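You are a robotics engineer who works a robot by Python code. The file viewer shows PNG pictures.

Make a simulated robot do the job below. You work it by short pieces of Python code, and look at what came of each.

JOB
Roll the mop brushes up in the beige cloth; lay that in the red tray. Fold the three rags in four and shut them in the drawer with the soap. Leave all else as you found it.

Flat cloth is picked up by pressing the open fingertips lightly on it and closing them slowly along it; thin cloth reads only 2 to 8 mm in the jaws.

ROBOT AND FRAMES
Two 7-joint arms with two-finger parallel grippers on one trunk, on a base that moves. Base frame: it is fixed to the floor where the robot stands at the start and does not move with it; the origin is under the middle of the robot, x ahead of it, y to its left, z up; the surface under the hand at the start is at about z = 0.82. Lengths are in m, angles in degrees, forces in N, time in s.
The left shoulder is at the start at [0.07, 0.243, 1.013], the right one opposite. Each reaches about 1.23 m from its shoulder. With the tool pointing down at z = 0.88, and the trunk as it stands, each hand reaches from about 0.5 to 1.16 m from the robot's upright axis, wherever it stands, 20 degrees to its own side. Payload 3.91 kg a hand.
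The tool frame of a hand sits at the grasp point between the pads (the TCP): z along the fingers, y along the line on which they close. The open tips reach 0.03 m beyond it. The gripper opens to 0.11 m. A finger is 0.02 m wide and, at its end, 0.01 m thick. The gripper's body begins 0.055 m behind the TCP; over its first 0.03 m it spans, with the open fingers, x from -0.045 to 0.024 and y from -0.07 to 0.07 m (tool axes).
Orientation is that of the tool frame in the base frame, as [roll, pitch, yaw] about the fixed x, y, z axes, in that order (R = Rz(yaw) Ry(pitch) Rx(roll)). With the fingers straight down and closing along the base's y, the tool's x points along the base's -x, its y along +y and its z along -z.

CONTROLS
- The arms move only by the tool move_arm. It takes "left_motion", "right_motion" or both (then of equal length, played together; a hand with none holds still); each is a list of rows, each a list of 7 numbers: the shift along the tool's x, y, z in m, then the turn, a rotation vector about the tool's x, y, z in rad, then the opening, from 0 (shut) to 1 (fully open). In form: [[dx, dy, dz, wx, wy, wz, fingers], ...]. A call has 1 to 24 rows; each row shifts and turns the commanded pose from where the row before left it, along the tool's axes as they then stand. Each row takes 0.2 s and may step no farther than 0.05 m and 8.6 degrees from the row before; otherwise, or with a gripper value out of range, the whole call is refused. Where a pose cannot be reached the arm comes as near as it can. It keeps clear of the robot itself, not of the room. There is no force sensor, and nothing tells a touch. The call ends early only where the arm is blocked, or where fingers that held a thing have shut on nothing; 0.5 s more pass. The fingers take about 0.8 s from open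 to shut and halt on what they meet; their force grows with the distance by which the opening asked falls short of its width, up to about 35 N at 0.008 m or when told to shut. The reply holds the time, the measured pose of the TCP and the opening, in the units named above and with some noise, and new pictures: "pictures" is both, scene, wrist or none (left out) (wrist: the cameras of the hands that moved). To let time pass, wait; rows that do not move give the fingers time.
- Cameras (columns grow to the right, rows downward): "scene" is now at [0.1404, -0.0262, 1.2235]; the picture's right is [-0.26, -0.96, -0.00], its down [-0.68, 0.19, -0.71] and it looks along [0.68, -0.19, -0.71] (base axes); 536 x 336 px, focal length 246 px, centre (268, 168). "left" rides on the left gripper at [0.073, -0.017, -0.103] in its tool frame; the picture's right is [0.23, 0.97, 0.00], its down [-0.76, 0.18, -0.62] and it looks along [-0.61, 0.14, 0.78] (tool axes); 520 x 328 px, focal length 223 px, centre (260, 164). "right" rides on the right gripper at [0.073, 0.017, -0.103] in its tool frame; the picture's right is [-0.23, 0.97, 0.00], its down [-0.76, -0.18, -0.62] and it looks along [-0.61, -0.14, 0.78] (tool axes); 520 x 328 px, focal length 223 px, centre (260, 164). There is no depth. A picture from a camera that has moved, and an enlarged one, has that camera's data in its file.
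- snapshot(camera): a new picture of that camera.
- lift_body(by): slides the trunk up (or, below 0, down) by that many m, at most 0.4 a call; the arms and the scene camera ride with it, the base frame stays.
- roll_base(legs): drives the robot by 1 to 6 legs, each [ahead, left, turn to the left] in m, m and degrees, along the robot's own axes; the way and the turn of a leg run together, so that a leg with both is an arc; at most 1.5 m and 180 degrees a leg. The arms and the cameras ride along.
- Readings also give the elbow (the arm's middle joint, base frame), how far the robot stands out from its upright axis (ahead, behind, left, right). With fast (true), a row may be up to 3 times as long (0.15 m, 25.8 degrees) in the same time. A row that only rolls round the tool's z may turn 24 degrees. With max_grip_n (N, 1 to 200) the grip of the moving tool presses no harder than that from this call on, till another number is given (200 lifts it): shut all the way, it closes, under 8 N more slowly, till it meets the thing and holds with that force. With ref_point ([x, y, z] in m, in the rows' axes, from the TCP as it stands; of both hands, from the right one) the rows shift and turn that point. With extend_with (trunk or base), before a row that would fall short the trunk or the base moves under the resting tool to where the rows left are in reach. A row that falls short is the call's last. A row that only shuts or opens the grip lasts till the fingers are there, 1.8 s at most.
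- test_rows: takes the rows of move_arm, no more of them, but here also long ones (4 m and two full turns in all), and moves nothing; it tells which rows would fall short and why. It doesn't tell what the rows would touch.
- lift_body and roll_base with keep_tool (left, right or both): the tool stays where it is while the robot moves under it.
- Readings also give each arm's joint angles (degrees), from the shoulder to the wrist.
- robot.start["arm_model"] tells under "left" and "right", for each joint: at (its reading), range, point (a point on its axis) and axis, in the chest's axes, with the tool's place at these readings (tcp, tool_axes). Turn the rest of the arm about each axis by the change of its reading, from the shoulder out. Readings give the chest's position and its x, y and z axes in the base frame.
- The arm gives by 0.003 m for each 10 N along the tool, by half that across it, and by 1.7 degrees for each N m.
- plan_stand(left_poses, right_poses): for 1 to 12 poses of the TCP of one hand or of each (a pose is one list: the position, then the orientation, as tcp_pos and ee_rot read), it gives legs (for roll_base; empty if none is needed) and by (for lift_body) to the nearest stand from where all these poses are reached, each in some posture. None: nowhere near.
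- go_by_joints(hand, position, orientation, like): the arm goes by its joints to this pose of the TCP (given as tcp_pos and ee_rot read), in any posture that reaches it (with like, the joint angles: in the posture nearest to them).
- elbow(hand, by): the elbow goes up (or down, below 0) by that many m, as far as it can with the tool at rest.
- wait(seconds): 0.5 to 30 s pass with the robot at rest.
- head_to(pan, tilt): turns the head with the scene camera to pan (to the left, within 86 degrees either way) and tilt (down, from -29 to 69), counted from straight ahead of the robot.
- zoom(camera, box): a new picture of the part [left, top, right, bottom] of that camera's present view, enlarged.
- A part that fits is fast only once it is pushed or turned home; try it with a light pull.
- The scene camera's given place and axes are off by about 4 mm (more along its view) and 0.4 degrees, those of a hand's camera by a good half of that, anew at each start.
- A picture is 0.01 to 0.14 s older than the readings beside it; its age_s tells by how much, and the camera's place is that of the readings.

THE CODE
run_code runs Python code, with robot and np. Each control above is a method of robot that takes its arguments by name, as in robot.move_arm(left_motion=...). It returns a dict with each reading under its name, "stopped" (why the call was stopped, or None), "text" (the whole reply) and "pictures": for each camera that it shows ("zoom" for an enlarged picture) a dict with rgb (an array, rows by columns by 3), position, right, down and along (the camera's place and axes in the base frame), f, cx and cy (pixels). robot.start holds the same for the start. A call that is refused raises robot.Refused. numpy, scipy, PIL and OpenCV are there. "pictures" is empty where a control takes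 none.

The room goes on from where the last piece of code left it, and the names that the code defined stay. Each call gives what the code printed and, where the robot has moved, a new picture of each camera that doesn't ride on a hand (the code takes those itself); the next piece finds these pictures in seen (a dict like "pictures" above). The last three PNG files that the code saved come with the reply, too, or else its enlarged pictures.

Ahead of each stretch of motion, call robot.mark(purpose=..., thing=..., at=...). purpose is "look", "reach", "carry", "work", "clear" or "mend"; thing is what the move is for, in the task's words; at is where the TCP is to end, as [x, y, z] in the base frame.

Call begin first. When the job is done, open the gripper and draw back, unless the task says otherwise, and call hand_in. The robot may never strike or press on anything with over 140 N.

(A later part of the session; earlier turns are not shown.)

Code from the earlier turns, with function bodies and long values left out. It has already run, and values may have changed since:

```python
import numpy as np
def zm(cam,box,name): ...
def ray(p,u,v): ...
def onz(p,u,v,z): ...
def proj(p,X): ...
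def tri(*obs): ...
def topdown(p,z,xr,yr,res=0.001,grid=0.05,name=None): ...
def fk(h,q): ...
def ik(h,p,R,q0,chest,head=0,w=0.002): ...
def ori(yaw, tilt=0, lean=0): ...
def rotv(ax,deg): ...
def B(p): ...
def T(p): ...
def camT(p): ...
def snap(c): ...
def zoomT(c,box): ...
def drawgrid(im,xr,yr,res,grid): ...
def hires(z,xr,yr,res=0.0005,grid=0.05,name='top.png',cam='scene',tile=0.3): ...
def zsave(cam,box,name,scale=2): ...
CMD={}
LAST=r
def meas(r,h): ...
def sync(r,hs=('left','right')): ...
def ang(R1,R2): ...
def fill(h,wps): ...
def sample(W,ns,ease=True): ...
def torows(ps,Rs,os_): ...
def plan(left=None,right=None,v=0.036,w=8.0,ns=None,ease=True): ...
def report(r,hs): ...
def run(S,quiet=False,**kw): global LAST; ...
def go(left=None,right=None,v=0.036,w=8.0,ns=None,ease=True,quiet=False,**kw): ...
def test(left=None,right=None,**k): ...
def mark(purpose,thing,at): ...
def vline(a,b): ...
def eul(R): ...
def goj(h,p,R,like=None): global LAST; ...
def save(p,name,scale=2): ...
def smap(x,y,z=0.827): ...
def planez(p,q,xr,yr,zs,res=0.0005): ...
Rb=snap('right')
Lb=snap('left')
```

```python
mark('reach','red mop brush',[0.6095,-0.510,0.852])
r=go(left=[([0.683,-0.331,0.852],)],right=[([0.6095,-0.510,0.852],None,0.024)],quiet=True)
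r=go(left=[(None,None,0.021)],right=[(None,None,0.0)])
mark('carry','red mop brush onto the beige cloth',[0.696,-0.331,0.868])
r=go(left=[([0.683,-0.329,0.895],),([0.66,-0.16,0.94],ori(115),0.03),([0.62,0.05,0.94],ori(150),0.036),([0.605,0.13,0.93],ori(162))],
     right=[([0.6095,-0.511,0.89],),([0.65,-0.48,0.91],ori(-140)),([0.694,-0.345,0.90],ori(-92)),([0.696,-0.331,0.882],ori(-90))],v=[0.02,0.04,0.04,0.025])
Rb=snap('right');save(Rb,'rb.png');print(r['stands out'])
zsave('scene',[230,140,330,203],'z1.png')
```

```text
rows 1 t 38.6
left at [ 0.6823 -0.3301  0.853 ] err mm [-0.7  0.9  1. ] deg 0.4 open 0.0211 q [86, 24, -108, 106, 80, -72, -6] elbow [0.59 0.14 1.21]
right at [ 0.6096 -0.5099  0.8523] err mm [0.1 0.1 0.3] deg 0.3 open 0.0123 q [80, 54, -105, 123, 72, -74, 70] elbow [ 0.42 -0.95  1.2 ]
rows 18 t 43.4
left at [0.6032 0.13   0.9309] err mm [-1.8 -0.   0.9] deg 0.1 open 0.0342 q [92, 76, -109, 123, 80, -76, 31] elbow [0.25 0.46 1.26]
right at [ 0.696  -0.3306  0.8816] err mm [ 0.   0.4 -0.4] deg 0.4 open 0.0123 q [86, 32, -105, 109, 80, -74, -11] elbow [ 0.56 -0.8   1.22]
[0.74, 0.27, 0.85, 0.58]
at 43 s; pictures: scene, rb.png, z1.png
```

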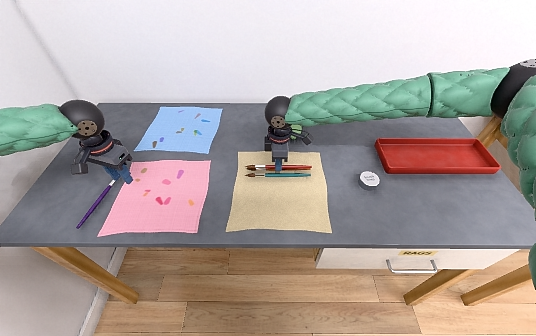

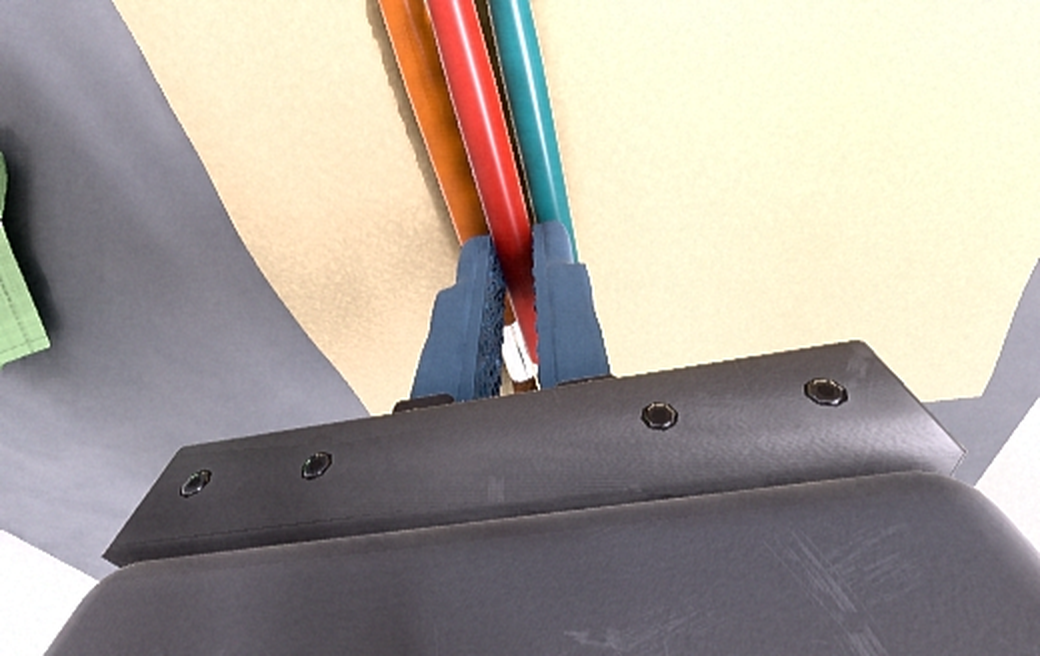

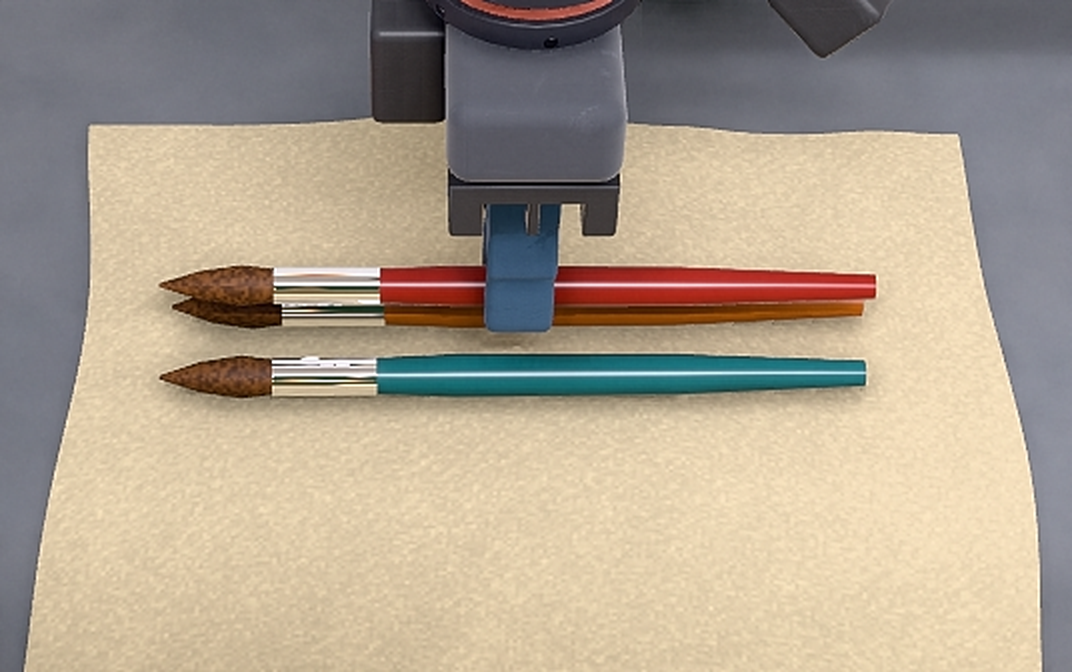

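```python
mark('carry','red mop brush onto the beige cloth',[0.696,-0.331,0.867])
r=go(right=[([0.696,-0.331,0.867],)],v=0.01,quiet=True)
mark('clear','red mop brush',[0.76,-0.52,0.93])
r=go(right=[(None,None,0.024)],quiet=True)
r=go(right=[([0.698,-0.335,0.905],),([0.76,-0.52,0.93],None,0.03)],v=[0.02,0.04])
mark('reach','purple mop brush',[0.593,0.227,0.852])
r=robot.elbow(hand='left',by=0.15);print(r['stands out'],r['stopped']);report(r,['left'])
zsave('scene',[230,140,330,203],'z1.png');
```

```text
rows 8 t 47.0
right at [ 0.7598 -0.5195  0.9299] err mm [-0.2  0.5 -0.1] deg 0.1 open 0.0284 q [91, 48, -106, 106, 86, -75, -31] elbow [ 0.47 -0.91  1.26]
[0.81, 0.27, 0.84, 0.71] None
left at [0.603  0.1298 0.9307] err mm [-2.  -0.2  0.7] deg 0.1 open 0.0342 q [124, 68, -147, 123, 86, -62, 32] elbow [0.28 0.44 1.36]
at 49 s; pictures: scene, z1.png
```

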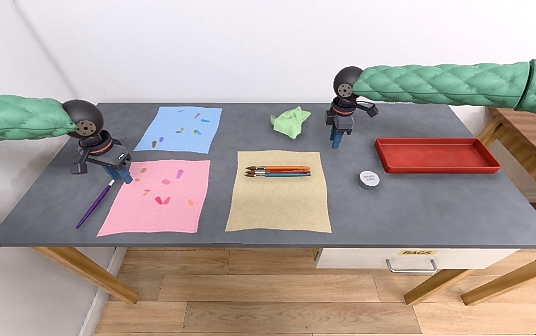

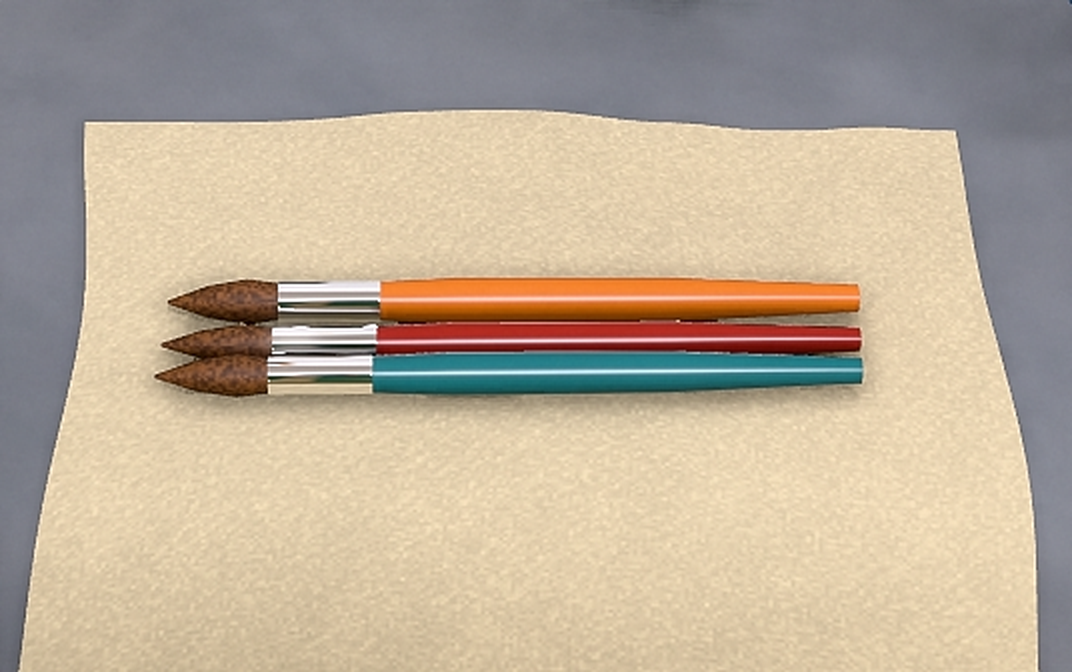

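```python
chest=T(r['chest position'])
for q0 in (r['left_joint angles'],[92,76,-109,123,80,-76,31]):
  print('now',ik('left',CMD['left'][0],CMD['left'][1],q0,chest)[2])
  for lean in (0,15,25,35):
    R=ori(169.4,0,lean)
    p=np.array([0.600,0.226,0.8265])-R[:,2]*0.022
    q,e,el=ik('left',p,R,q0,chest);print(lean,R[:,2],q.round(0),round(e,3),el)
```

```text
now [0.2946 0.4421 1.3584]
0 [ 0.  0. -1.] [ 115.   73. -147.  114.   83.  -58.   29.] 0.0 [0.2519 0.4657 1.3068]
15 [-0.2544  0.0476 -0.9659] [ 113.   66. -147.  108.   96.  -67.   24.] 0.0 [0.3166 0.4372 1.3276]
25 [-0.4154  0.0777 -0.9063] [ 111.   61. -147.  104.  103.  -74.   21.] 0.0 [0.3571 0.4147 1.3332]
35 [-0.5638  0.1055 -0.8192] [ 108.   56. -146.   99.  109.  -81.   19.] 0.0 [0.3927 0.3922 1.3291]
now [0.2582 0.4656 1.2529]
0 [ 0.  0. -1.] [  87.   79. -113.  114.   78.  -67.   27.] 0.0 [0.2161 0.4777 1.2382]
15 [-0.2544  0.0476 -0.9659] [  87.   73. -113.  108.   87.  -80.   25.] 0.0 [0.2689 0.4613 1.2365]
25 [-0.4154  0.0777 -0.9063] [  87.   69. -113.  104.   93.  -88.   23.] 0.0 [0.3033 0.4471 1.2334]
35 [-0.5638  0.1055 -0.8192] [  86.   66. -114.   99.   97.  -96.   22.] 0.0 [0.336  0.4309 1.2278]
at 49 s; pictures: none, as the robot has not moved
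```

```python
Rp=ori(169.4,0,20)
tip=np.array([0.594,0.227,0.8243]);Pp=tip-Rp[:,2]*0.03
mark('reach','purple mop brush',Pp)
r=go(left=[(Pp+[0.002,-0.015,0.05],Rp,0.036),(Pp+[0,0,0.025],)],v=[0.03,0.015]);print(r['stands out'])
Lb=snap('left');save(Lb,'lb.png')
```

```text
rows 5 t 50.4
left at [0.6013 0.2256 0.878 ] err mm [-2.8  0.5  0.5] deg 0.4 open 0.0342 q [101, 72, -126, 109, 93, -83, 24] elbow [0.27 0.45 1.28]
[0.81, 0.27, 0.84, 0.71]
at 50 s; pictures: scene, lb.png
```

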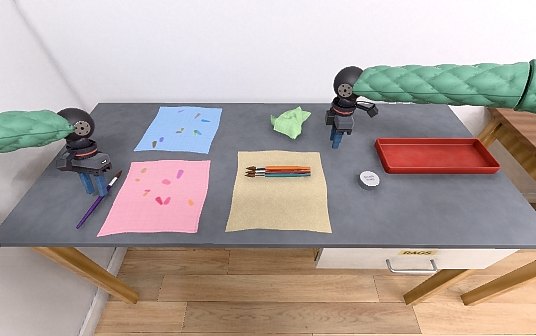

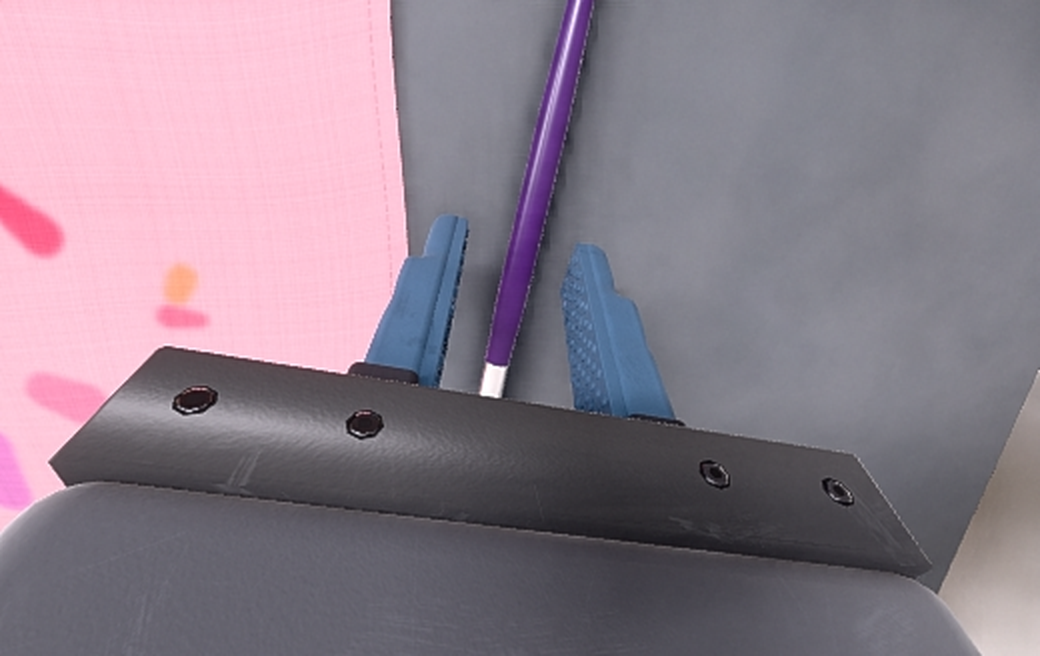

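```python
fb=onz(Lb,495/2,364/2,0.8265);e=onz(Lb,580/2,0,0.8265);d=(e-fb)/np.linalg.norm(e-fb);cen=fb+d*0.046;print(fb,d,cen)
r=go(left=[(Pp+[0.001,0,-0.0003],)],v=0.012,quiet=True)
r=go(left=[(None,None,0.0)])
P,R,o=meas(r,'left');off=R.T@(cen-P);off[1]=0;print(off)
R2=ori(90,0,20)
Pl=np.array([0.703,-0.331,0.8425])-R2@off
mark('carry','purple mop brush onto the beige cloth',Pl)
r=go(left=[(Pp+[0.003,-0.005,0.04],),([0.66,-0.02,0.94],ori(130,0,20)),(Pl+[0,0.015,0.04],R2),(Pl+[0,0,0.015],)],
     right=[(None,),([0.77,-0.56,0.93],),([0.78,-0.58,0.93],),(None,)],v=[0.02,0.04,0.04,0.015])
Lb=snap('left');save(Lb,'lb.png')
zsave('scene',[230,140,330,203],'z1.png');
```

```text
[0.6402 0.2198 0.8265] [-0.9811  0.1935  0.    ] [0.5951 0.2287 0.8265]
rows 1 t 53.1
left at [0.6032 0.2251 0.853 ] err mm [-1.9 -0.   0.8] deg 0.3 open 0.0112 q [95, 72, -122, 108, 92, -82, 24] elbow [0.28 0.45 1.26]
[-0.0009  0.      0.0279]
rows 20 t 58.3
left at [ 0.7021 -0.3392  0.8846] err mm [-0.9  0.5  0.6] deg 0.3 open 0.0112 q [91, 15, -113, 99, 85, -87, -4] elbow [0.61 0.05 1.26]
right at [ 0.78   -0.5793  0.9301] err mm [-0.   0.7  0.1] deg 0.1 open 0.0284 q [90, 52, -106, 104, 86, -75, -37] elbow [ 0.45 -0.94  1.26]
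at 58 s; pictures: scene, lb.png, z1.png
```

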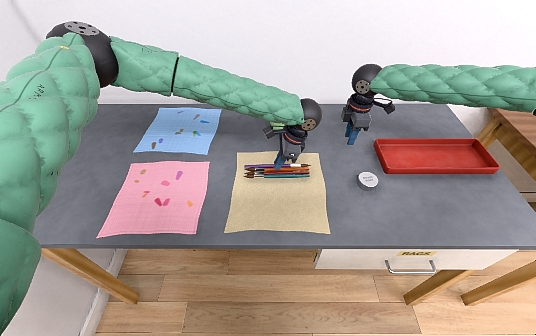

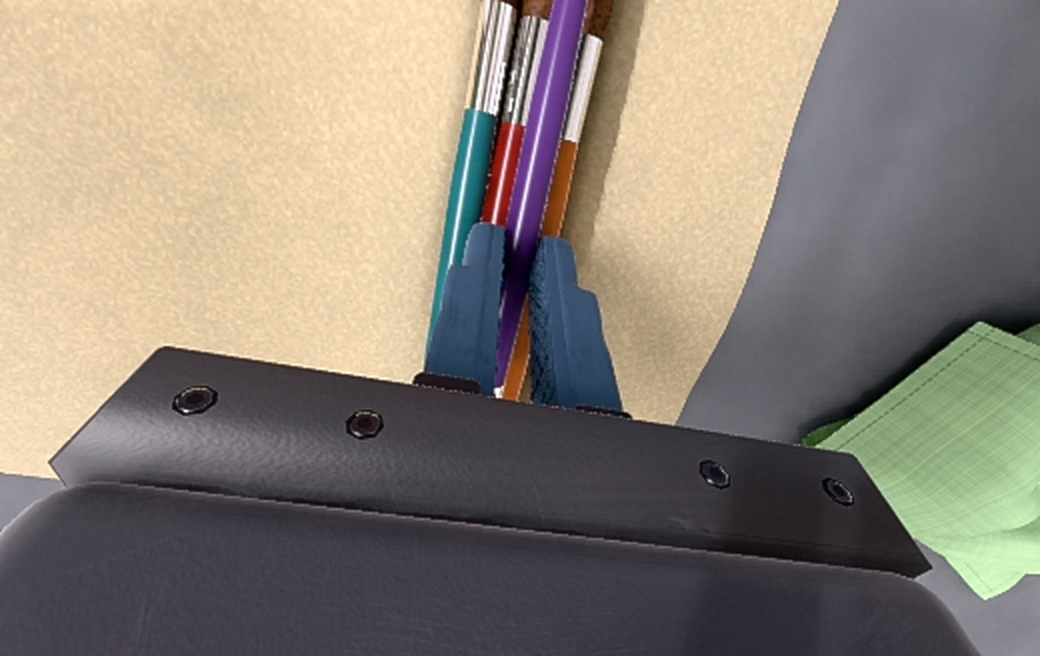

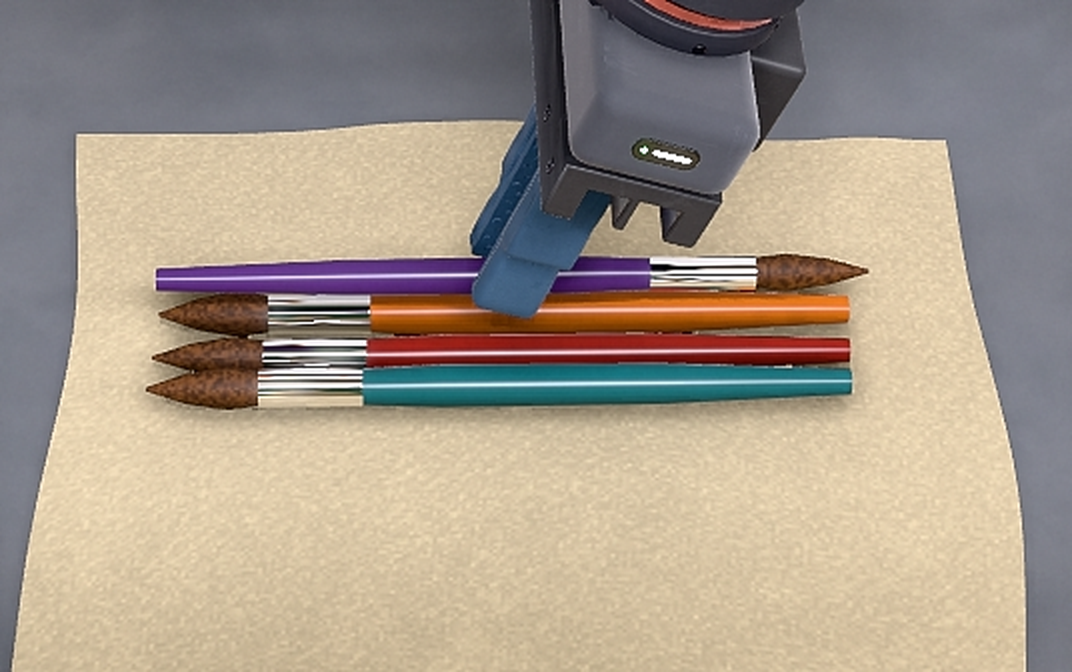

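```python
mark('carry','purple mop brush onto the beige cloth',Pl)
r=go(left=[(Pl+[0.0005,0,-0.001],)],v=0.008,quiet=True)
mark('clear','purple mop brush',Pl+[0,0,0.04])
r=go(left=[(None,None,0.024)],quiet=True)
mark('reach','far corners of the beige cloth',[0.795,-0.222,0.885])
Rg=ori(0,0,-15)
r=go(left=[(Pl+[0,-0.005,0.04],),([0.77,-0.24,0.92],ori(35,0,0),0.045),([0.797,-0.222,0.885],Rg)],
     right=[(None,),([0.79,-0.49,0.92],ori(-30,0,-8),0.045),([0.794,-0.451,0.885],Rg)],v=[0.02,0.03,0.02])
Lb=snap('left');save(Lb,'lb.png');Rb=snap('right');save(Rb,'rb.png')
zsave('scene',[220,120,340,195],'z1.png');
```

```text
rows 16 t 63.5
left at [ 0.7962 -0.221   0.8862] err mm [-0.8  1.   1.2] deg 0.2 open 0.0452 q [87, 29, -106, 89, 100, -80, -122] elbow [0.57 0.18 1.23]
right at [ 0.7941 -0.4499  0.8853] err mm [0.1 1.1 0.3] deg 0.2 open 0.0454 q [85, 36, -103, 92, 98, -82, -126] elbow [ 0.54 -0.83  1.22]
at 63 s; pictures: scene, lb.png, rb.png, z1.png
```

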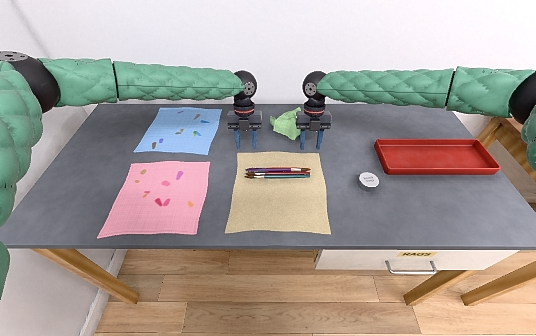

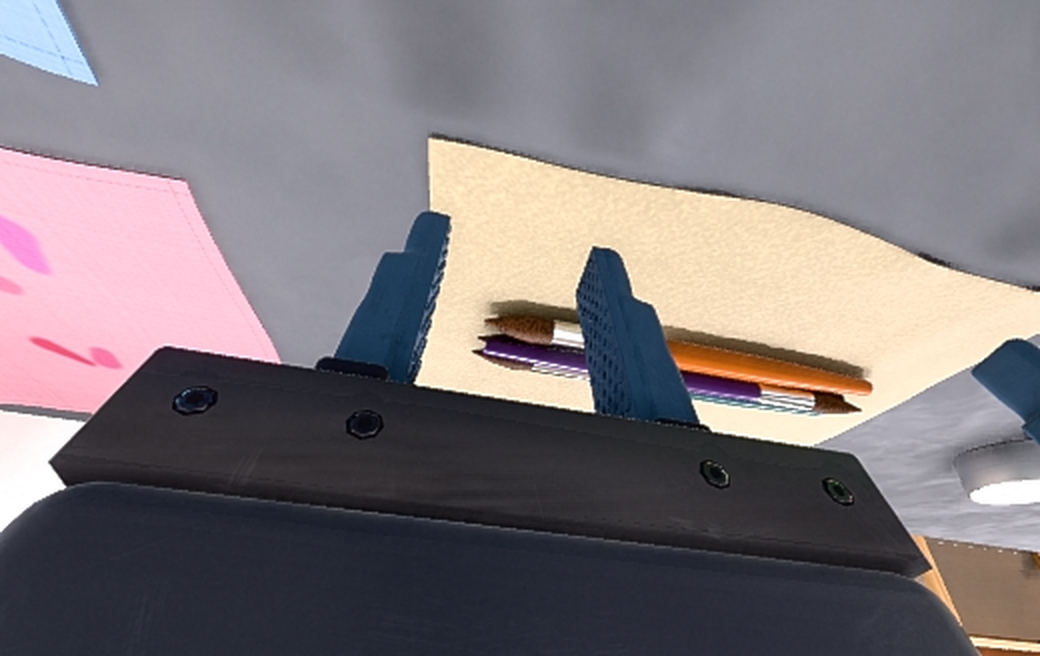

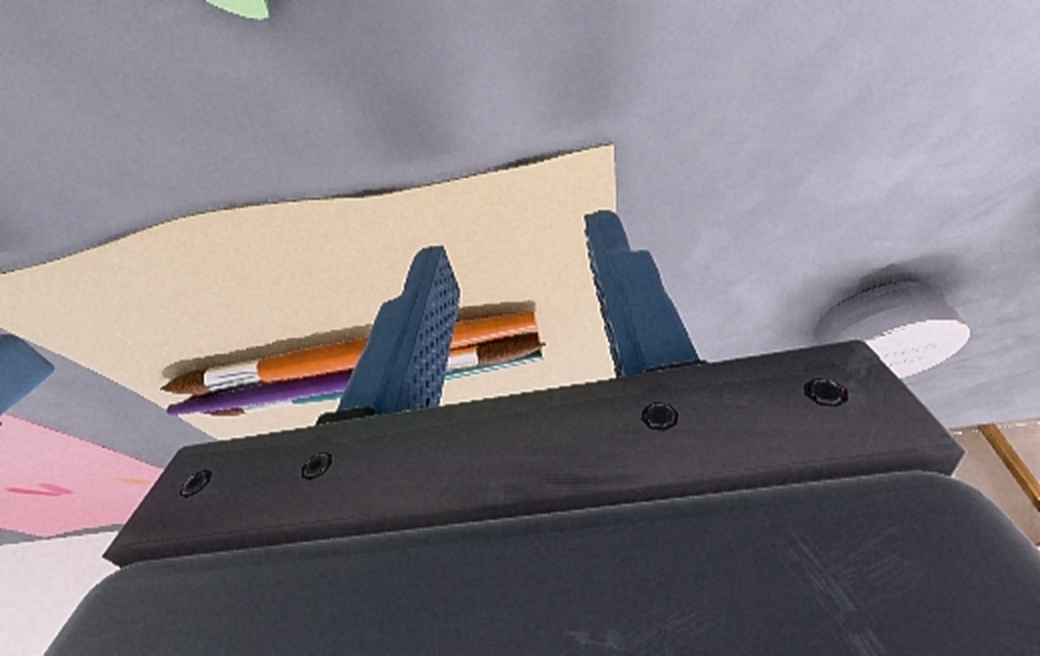

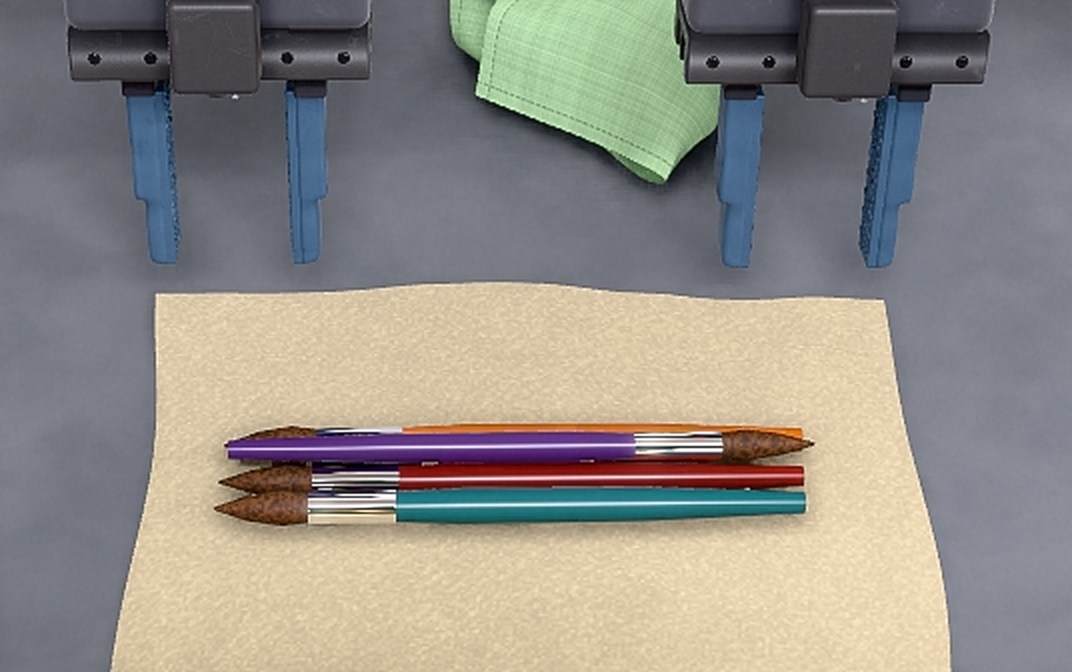

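```python
cl=onz(Lb,429/2,137/2,0.822);cr=onz(Rb,614/2,144/2,0.822);print(cl,cr,onz(Lb,570/2,172/2,0.822),onz(Rb,470/2,175/2,0.822))
print(tri((Lb,873/2,385/2),(Rb,537/2,322/2)))
PL=np.array([cl[0]-0.009,cl[1]-0.0365,0.853]);PR=np.array([cr[0]-0.009,cr[1]+0.0365,0.854])
mark('reach','far corners of the beige cloth',PL)
r=go(left=[(PL+[0,0,0.004],)],right=[(PR+[0,0,0.004],)],v=0.012)
r=go(left=[(PL+[0,0,-0.003],)],right=[(PR+[0,0,-0.003],)],v=0.004)
Lb=snap('left');save(Lb,'lb.png');Rb=snap('right');save(Rb,'rb.png')
```

```text
[ 0.8011 -0.1834  0.822 ] [ 0.7983 -0.488   0.822 ] [ 0.8007 -0.235   0.822 ] [ 0.7994 -0.4356  0.822 ]
(array([ 0.7163, -0.4437,  0.8286]), [0.0015, 0.0015])
rows 3 t 64.6
left at [ 0.7918 -0.2187  0.8578] err mm [-0.3  1.2  0.8] deg 0.2 open 0.0452 q [86, 28, -107, 89, 99, -78, -122] elbow [0.57 0.18 1.22]
right at [ 0.7888 -0.451   0.8584] err mm [-0.4  0.5  0.4] deg 0.2 open 0.0454 q [84, 36, -105, 91, 97, -80, -126] elbow [ 0.54 -0.83  1.21]
rows 2 t 65.3
left at [ 0.7919 -0.2192  0.8523] err mm [-0.2  0.7  2.3] deg 0.2 open 0.0452 q [85, 28, -107, 88, 99, -78, -122] elbow [0.57 0.17 1.21]
right at [ 0.7895 -0.4507  0.8531] err mm [0.2 0.8 2.1] deg 0.2 open 0.0454 q [84, 36, -105, 91, 96, -80, -126] elbow [ 0.54 -0.83  1.21]
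at 65 s; pictures: scene, lb.png, rb.png
```

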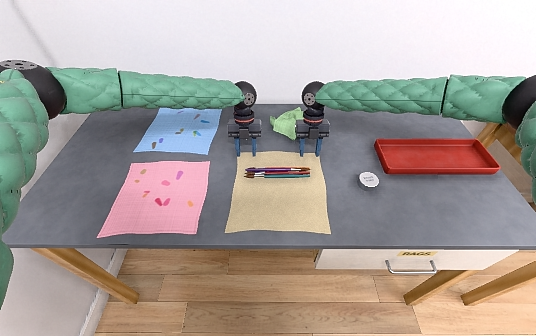

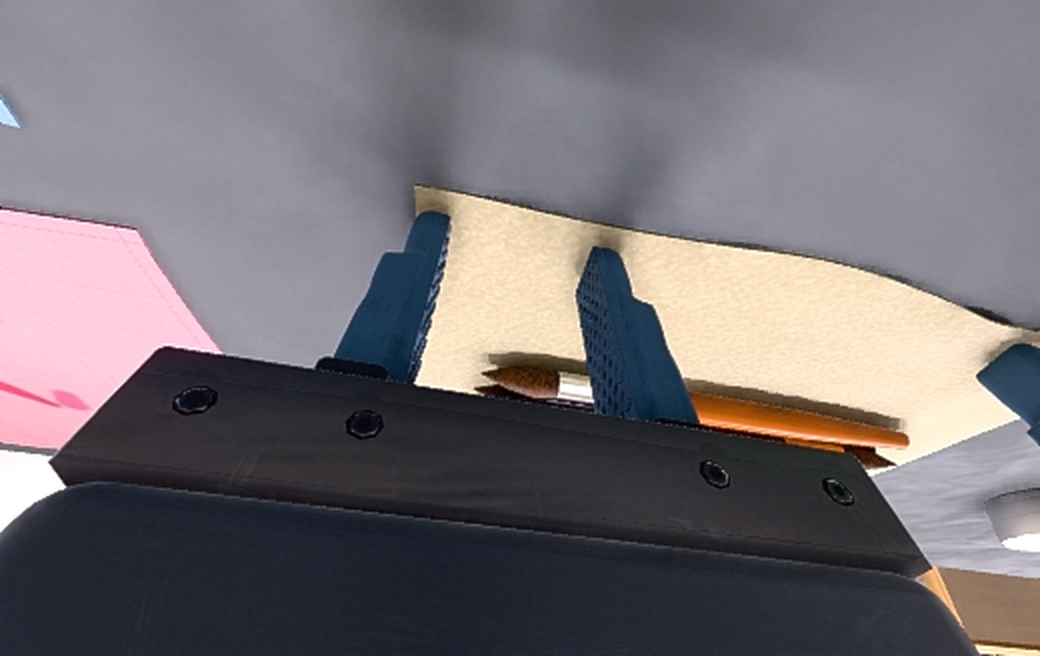

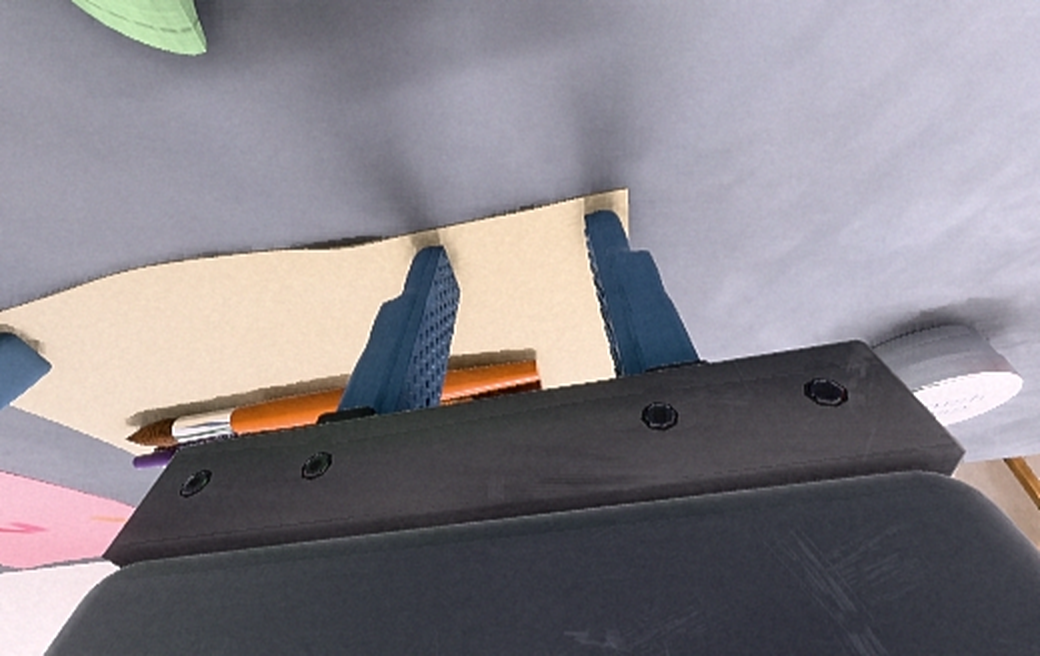

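```python
mark('work','beige cloth corners',PL+[0,-0.02,-0.003])
r=go(left=[(PL+[0,-0.020,-0.0035],None,0.003),(None,None,0.0)],right=[(PR+[0,0.020,-0.0035],None,0.003),(None,None,0.0)],ns=[8,2],ease=False,max_grip_n=22)
Lb=snap('left');save(Lb,'lb.png');Rb=snap('right');save(Rb,'rb.png')
zsave('scene',[220,120,340,195],'z1.png');
```

```text
STOPPED stopped in row 8 (left hand): the held thing left the tool; the commanded pose is now the measured one
left at [ 0.7926 -0.2389  0.8524] err mm [0.4 0.9 2.9] deg 0.2 open 0.0034 q [85, 27, -106, 87, 99, -78, -121] elbow [0.58 0.16 1.21]
right at [ 0.791  -0.4317  0.8531] err mm [ 1.7 -0.2  2.6] deg 0.1 open 0.0032 q [83, 34, -104, 90, 96, -80, -125] elbow [ 0.54 -0.81  1.2 ]
Traceback (most recent call last):
  File "code26", line 3, in <module>
    r=go(left=[(PL+[0,-0.020,-0.0035],None,0.003),(None,None,0.0)],right=[(PR+[0,0.020,-0.0035],None,0.003),(None,None,0.0)],ns=[8,2],ease=False,max_grip_n=22)
  File "code10", line 61, in go
    return run(plan(left,right,v,w,ns,ease),quiet,**kw)
  File "code10", line 57, in run
    print('STOPPED',r['stopped']);report(r,rows);sync(r,list(rows));raise RuntimeError('stopped')
                                                                    ^^^^^^^^^^^^^^^^^^^^^^^^^^^^^
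RuntimeError: stopped
at 68 s; pictures: scene
```

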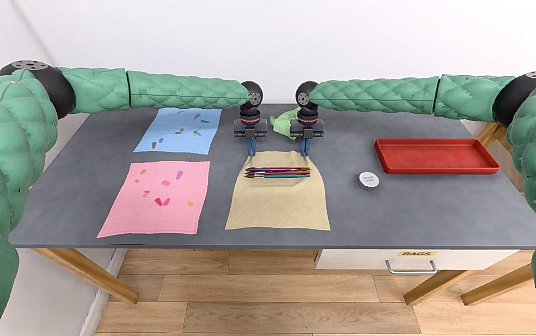

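```python
print(LAST['text'])
Lb=snap('left');save(Lb,'lb.png');Rb=snap('right');save(Rb,'rb.png')
zsave('scene',[220,120,340,195],'z1.png');
```

```text
time: 68.1
left_tcp_pos: [0.806, -0.1887, 0.8524]
left_ee_rot: [-179.9, 15.0, 3.8]
left_opening: 0.0034
left_joint angles: [84.8, 26.7, -106.5, 87.4, 98.9, -78.2, -121.3]
left_elbow: [0.565, 0.196, 1.211]
right_tcp_pos: [0.8165, -0.3812, 0.8531]
right_ee_rot: [179.9, 15.0, 3.5]
right_opening: 0.0032
right_joint angles: [83.4, 34.4, -104.2, 90.4, 96.3, -80.3, -125.2]
right_elbow: [0.594, -0.776, 1.203]
left joints allow a turn about the tool's z of: [50.0, -310.0]
right joints allow a turn about the tool's z of: [300.0, -40.0]
trunk travel left (down, up): [-0.712, 0.228]
robot x, y, heading: [0.0298, -0.2918, 3.6]
stands out: [0.91, 0.27, 0.54, 0.61]
chest position: [0.0431, -0.2932, 1.2656]
chest axes: [[0.9978, 0.0647, -0.0111], [-0.0647, 0.9979, 0.0006], [0.0111, 0.0002, 0.9999]]
head pan, tilt: [0.0, 48.1]
stopped in row 8 (left hand): the held thing left the tool; the commanded pose is now the measured one
at 68 s; pictures: lb.png, rb.png, z1.png
```

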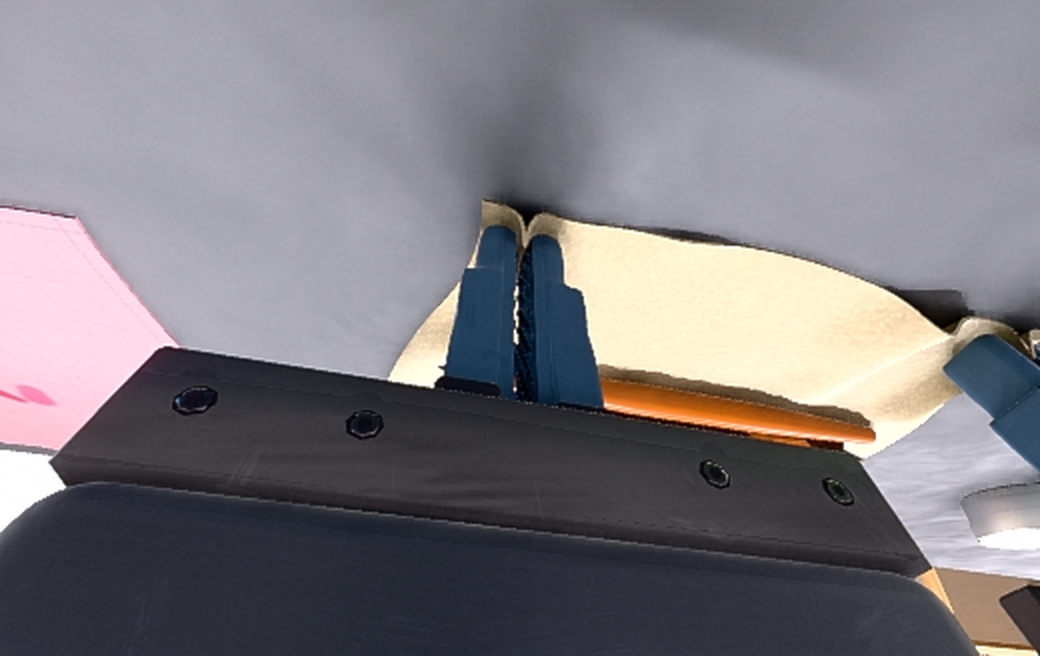

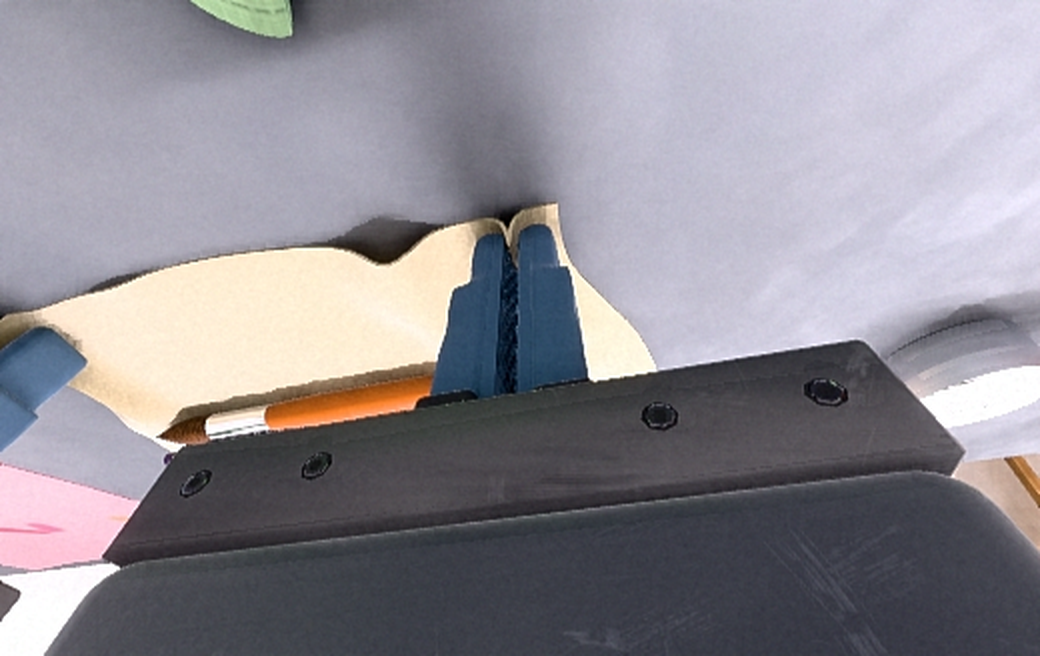

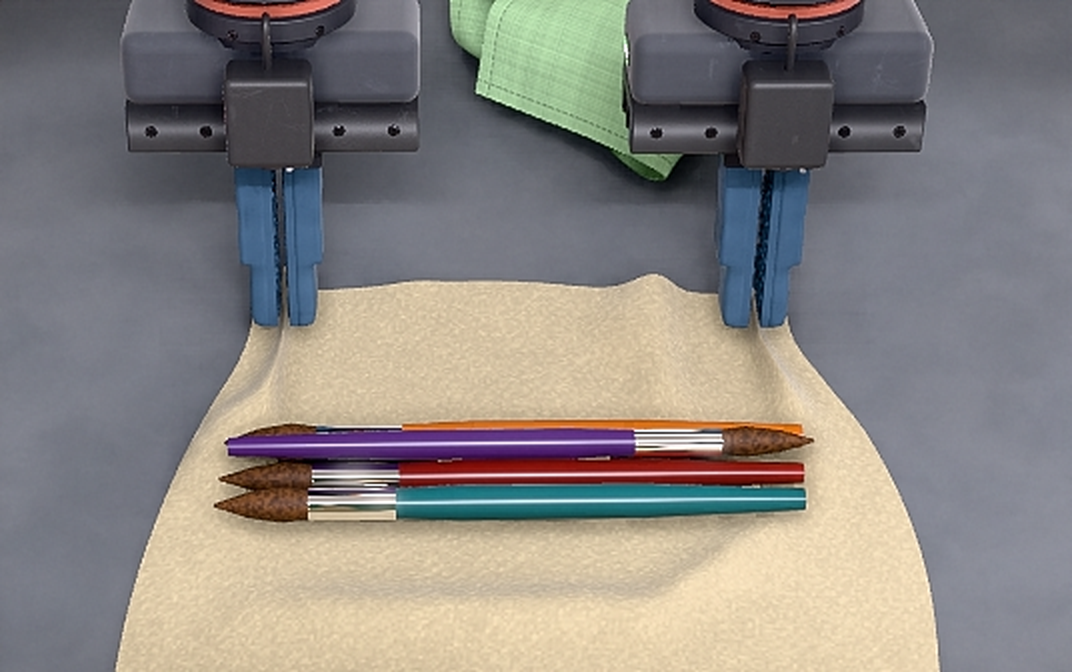

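```python
def tipose(g,R,off=(0,0,0.026)): return np.array(g,float)-R@np.array(off)
def both(seq,yl,yr):
    L=[];Rr=[]
    for x,z,lean in seq:
        R=ori(0,0,lean);L.append((tipose([x,yl,z],R),R));Rr.append((tipose([x,yr,z],R),R))
    return L,Rr
mark('work','far edge of the beige cloth',[0.70,-0.235,0.915])
r=go(left=[(None,None,0.0)],right=[(None,None,0.0)])
L,Rr=both([(0.782,0.850,-8),(0.752,0.882,10),(0.712,0.892,28)],-0.236,-0.435)
r=go(left=L,right=Rr,v=0.014)
Lb=snap('left');save(Lb,'lb.png');Rb=snap('right');save(Rb,'rb.png')
zsave('scene',[220,120,340,195],'z1.png');
```

```text
rows 1 t 69.0
left at [ 0.792  -0.239   0.8524] err mm [-0.6 -0.1  0. ] deg 0.1 open 0.0027 q [85, 27, -106, 87, 99, -78, -121] elbow [0.58 0.16 1.21]
right at [ 0.7905 -0.4314  0.8532] err mm [-0.5  0.3  0.1] deg 0.1 open 0.0025 q [83, 34, -104, 90, 96, -80, -125] elbow [ 0.54 -0.81  1.2 ]
rows 10 t 71.4
left at [ 0.6989 -0.236   0.9147] err mm [-0.9 -0.  -0.3] deg 0.3 open 0.0025 q [91, 35, -113, 121, 49, -72, -82] elbow [0.54 0.23 1.26]
right at [ 0.6987 -0.4345  0.9149] err mm [-1.1  0.5 -0.1] deg 0.2 open 0.0025 q [87, 46, -109, 124, 47, -72, -91] elbow [ 0.48 -0.9   1.24]
at 72 s; pictures: scene, lb.png, rb.png, z1.png
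```

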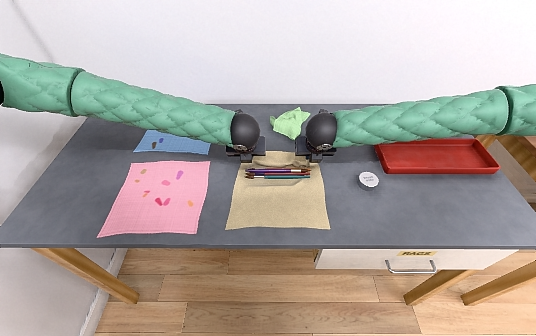

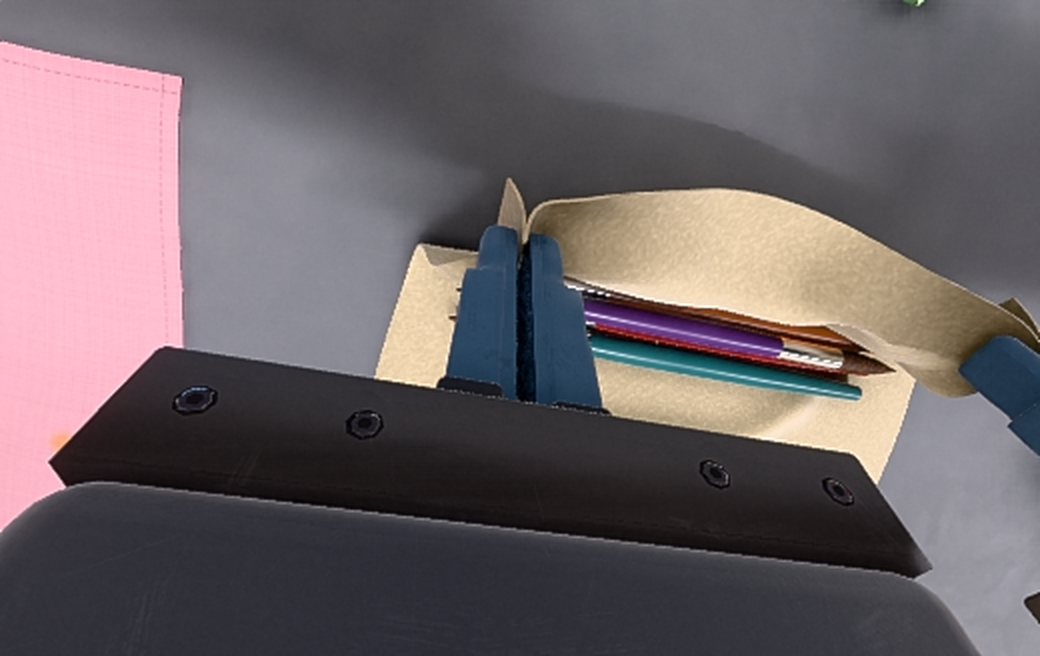

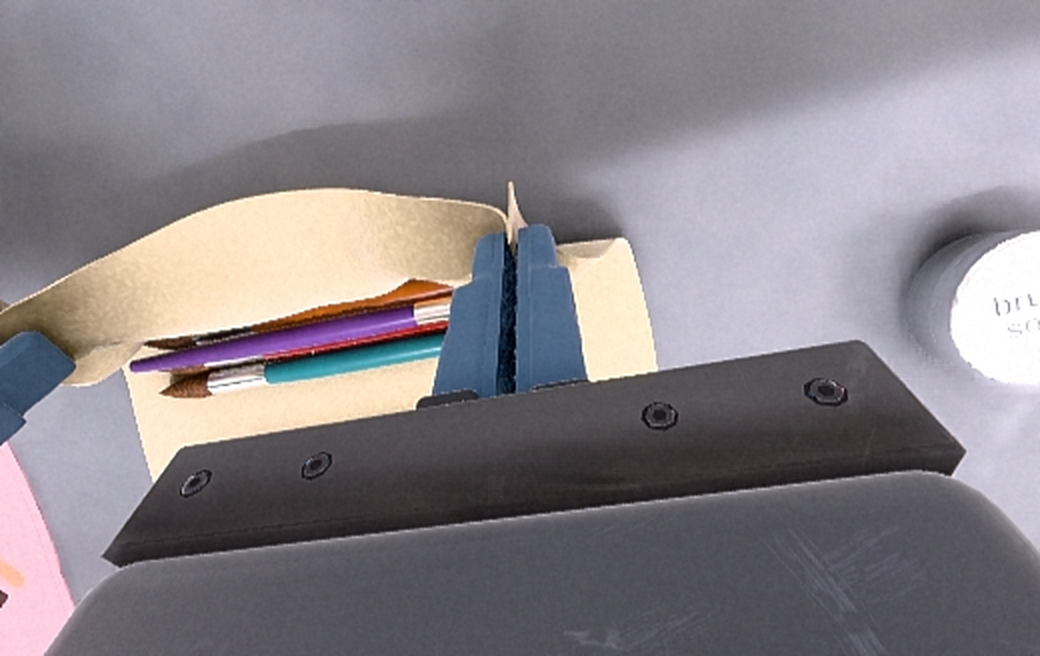

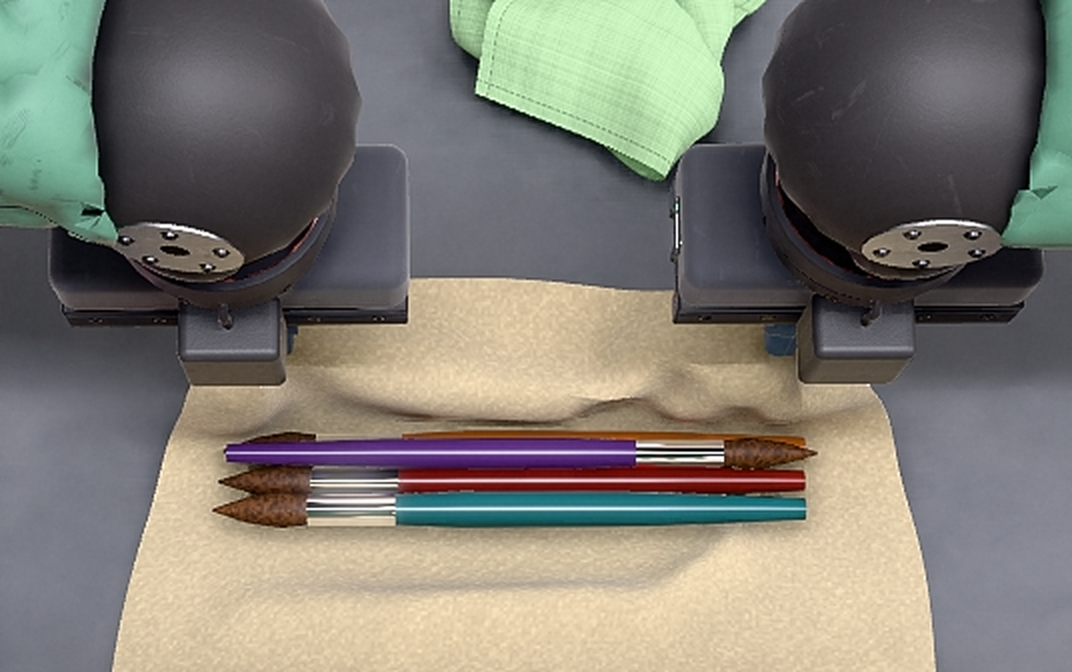

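```python
L,Rr=both([(0.680,0.882,45),(0.652,0.858,60)],-0.230,-0.441)
mark('work','far edge of the beige cloth',L[-1][0])
test(left=L,right=Rr,v=0.012)
r=go(left=L,right=Rr,v=0.012)
Lb=snap('left');save(Lb,'lb.png');Rb=snap('right');save(Rb,'rb.png')
zsave('scene',[220,135,340,210],'z1.png');
```

```text
8 rows; every row is in reach
rows 8 t 73.7
left at [ 0.6292 -0.2303  0.8701] err mm [-0.3 -0.3 -0.9] deg 0.3 open 0.0025 q [82, 33, -123, 130, 2, -91, -63] elbow [0.54 0.22 1.18]
right at [ 0.6285 -0.4409  0.8701] err mm [-1.   0.1 -0.9] deg 0.3 open 0.0025 q [75, 47, -116, 133, -5, -84, -72] elbow [ 0.46 -0.91  1.15]
at 74 s; pictures: scene, lb.png, rb.png, z1.png
```

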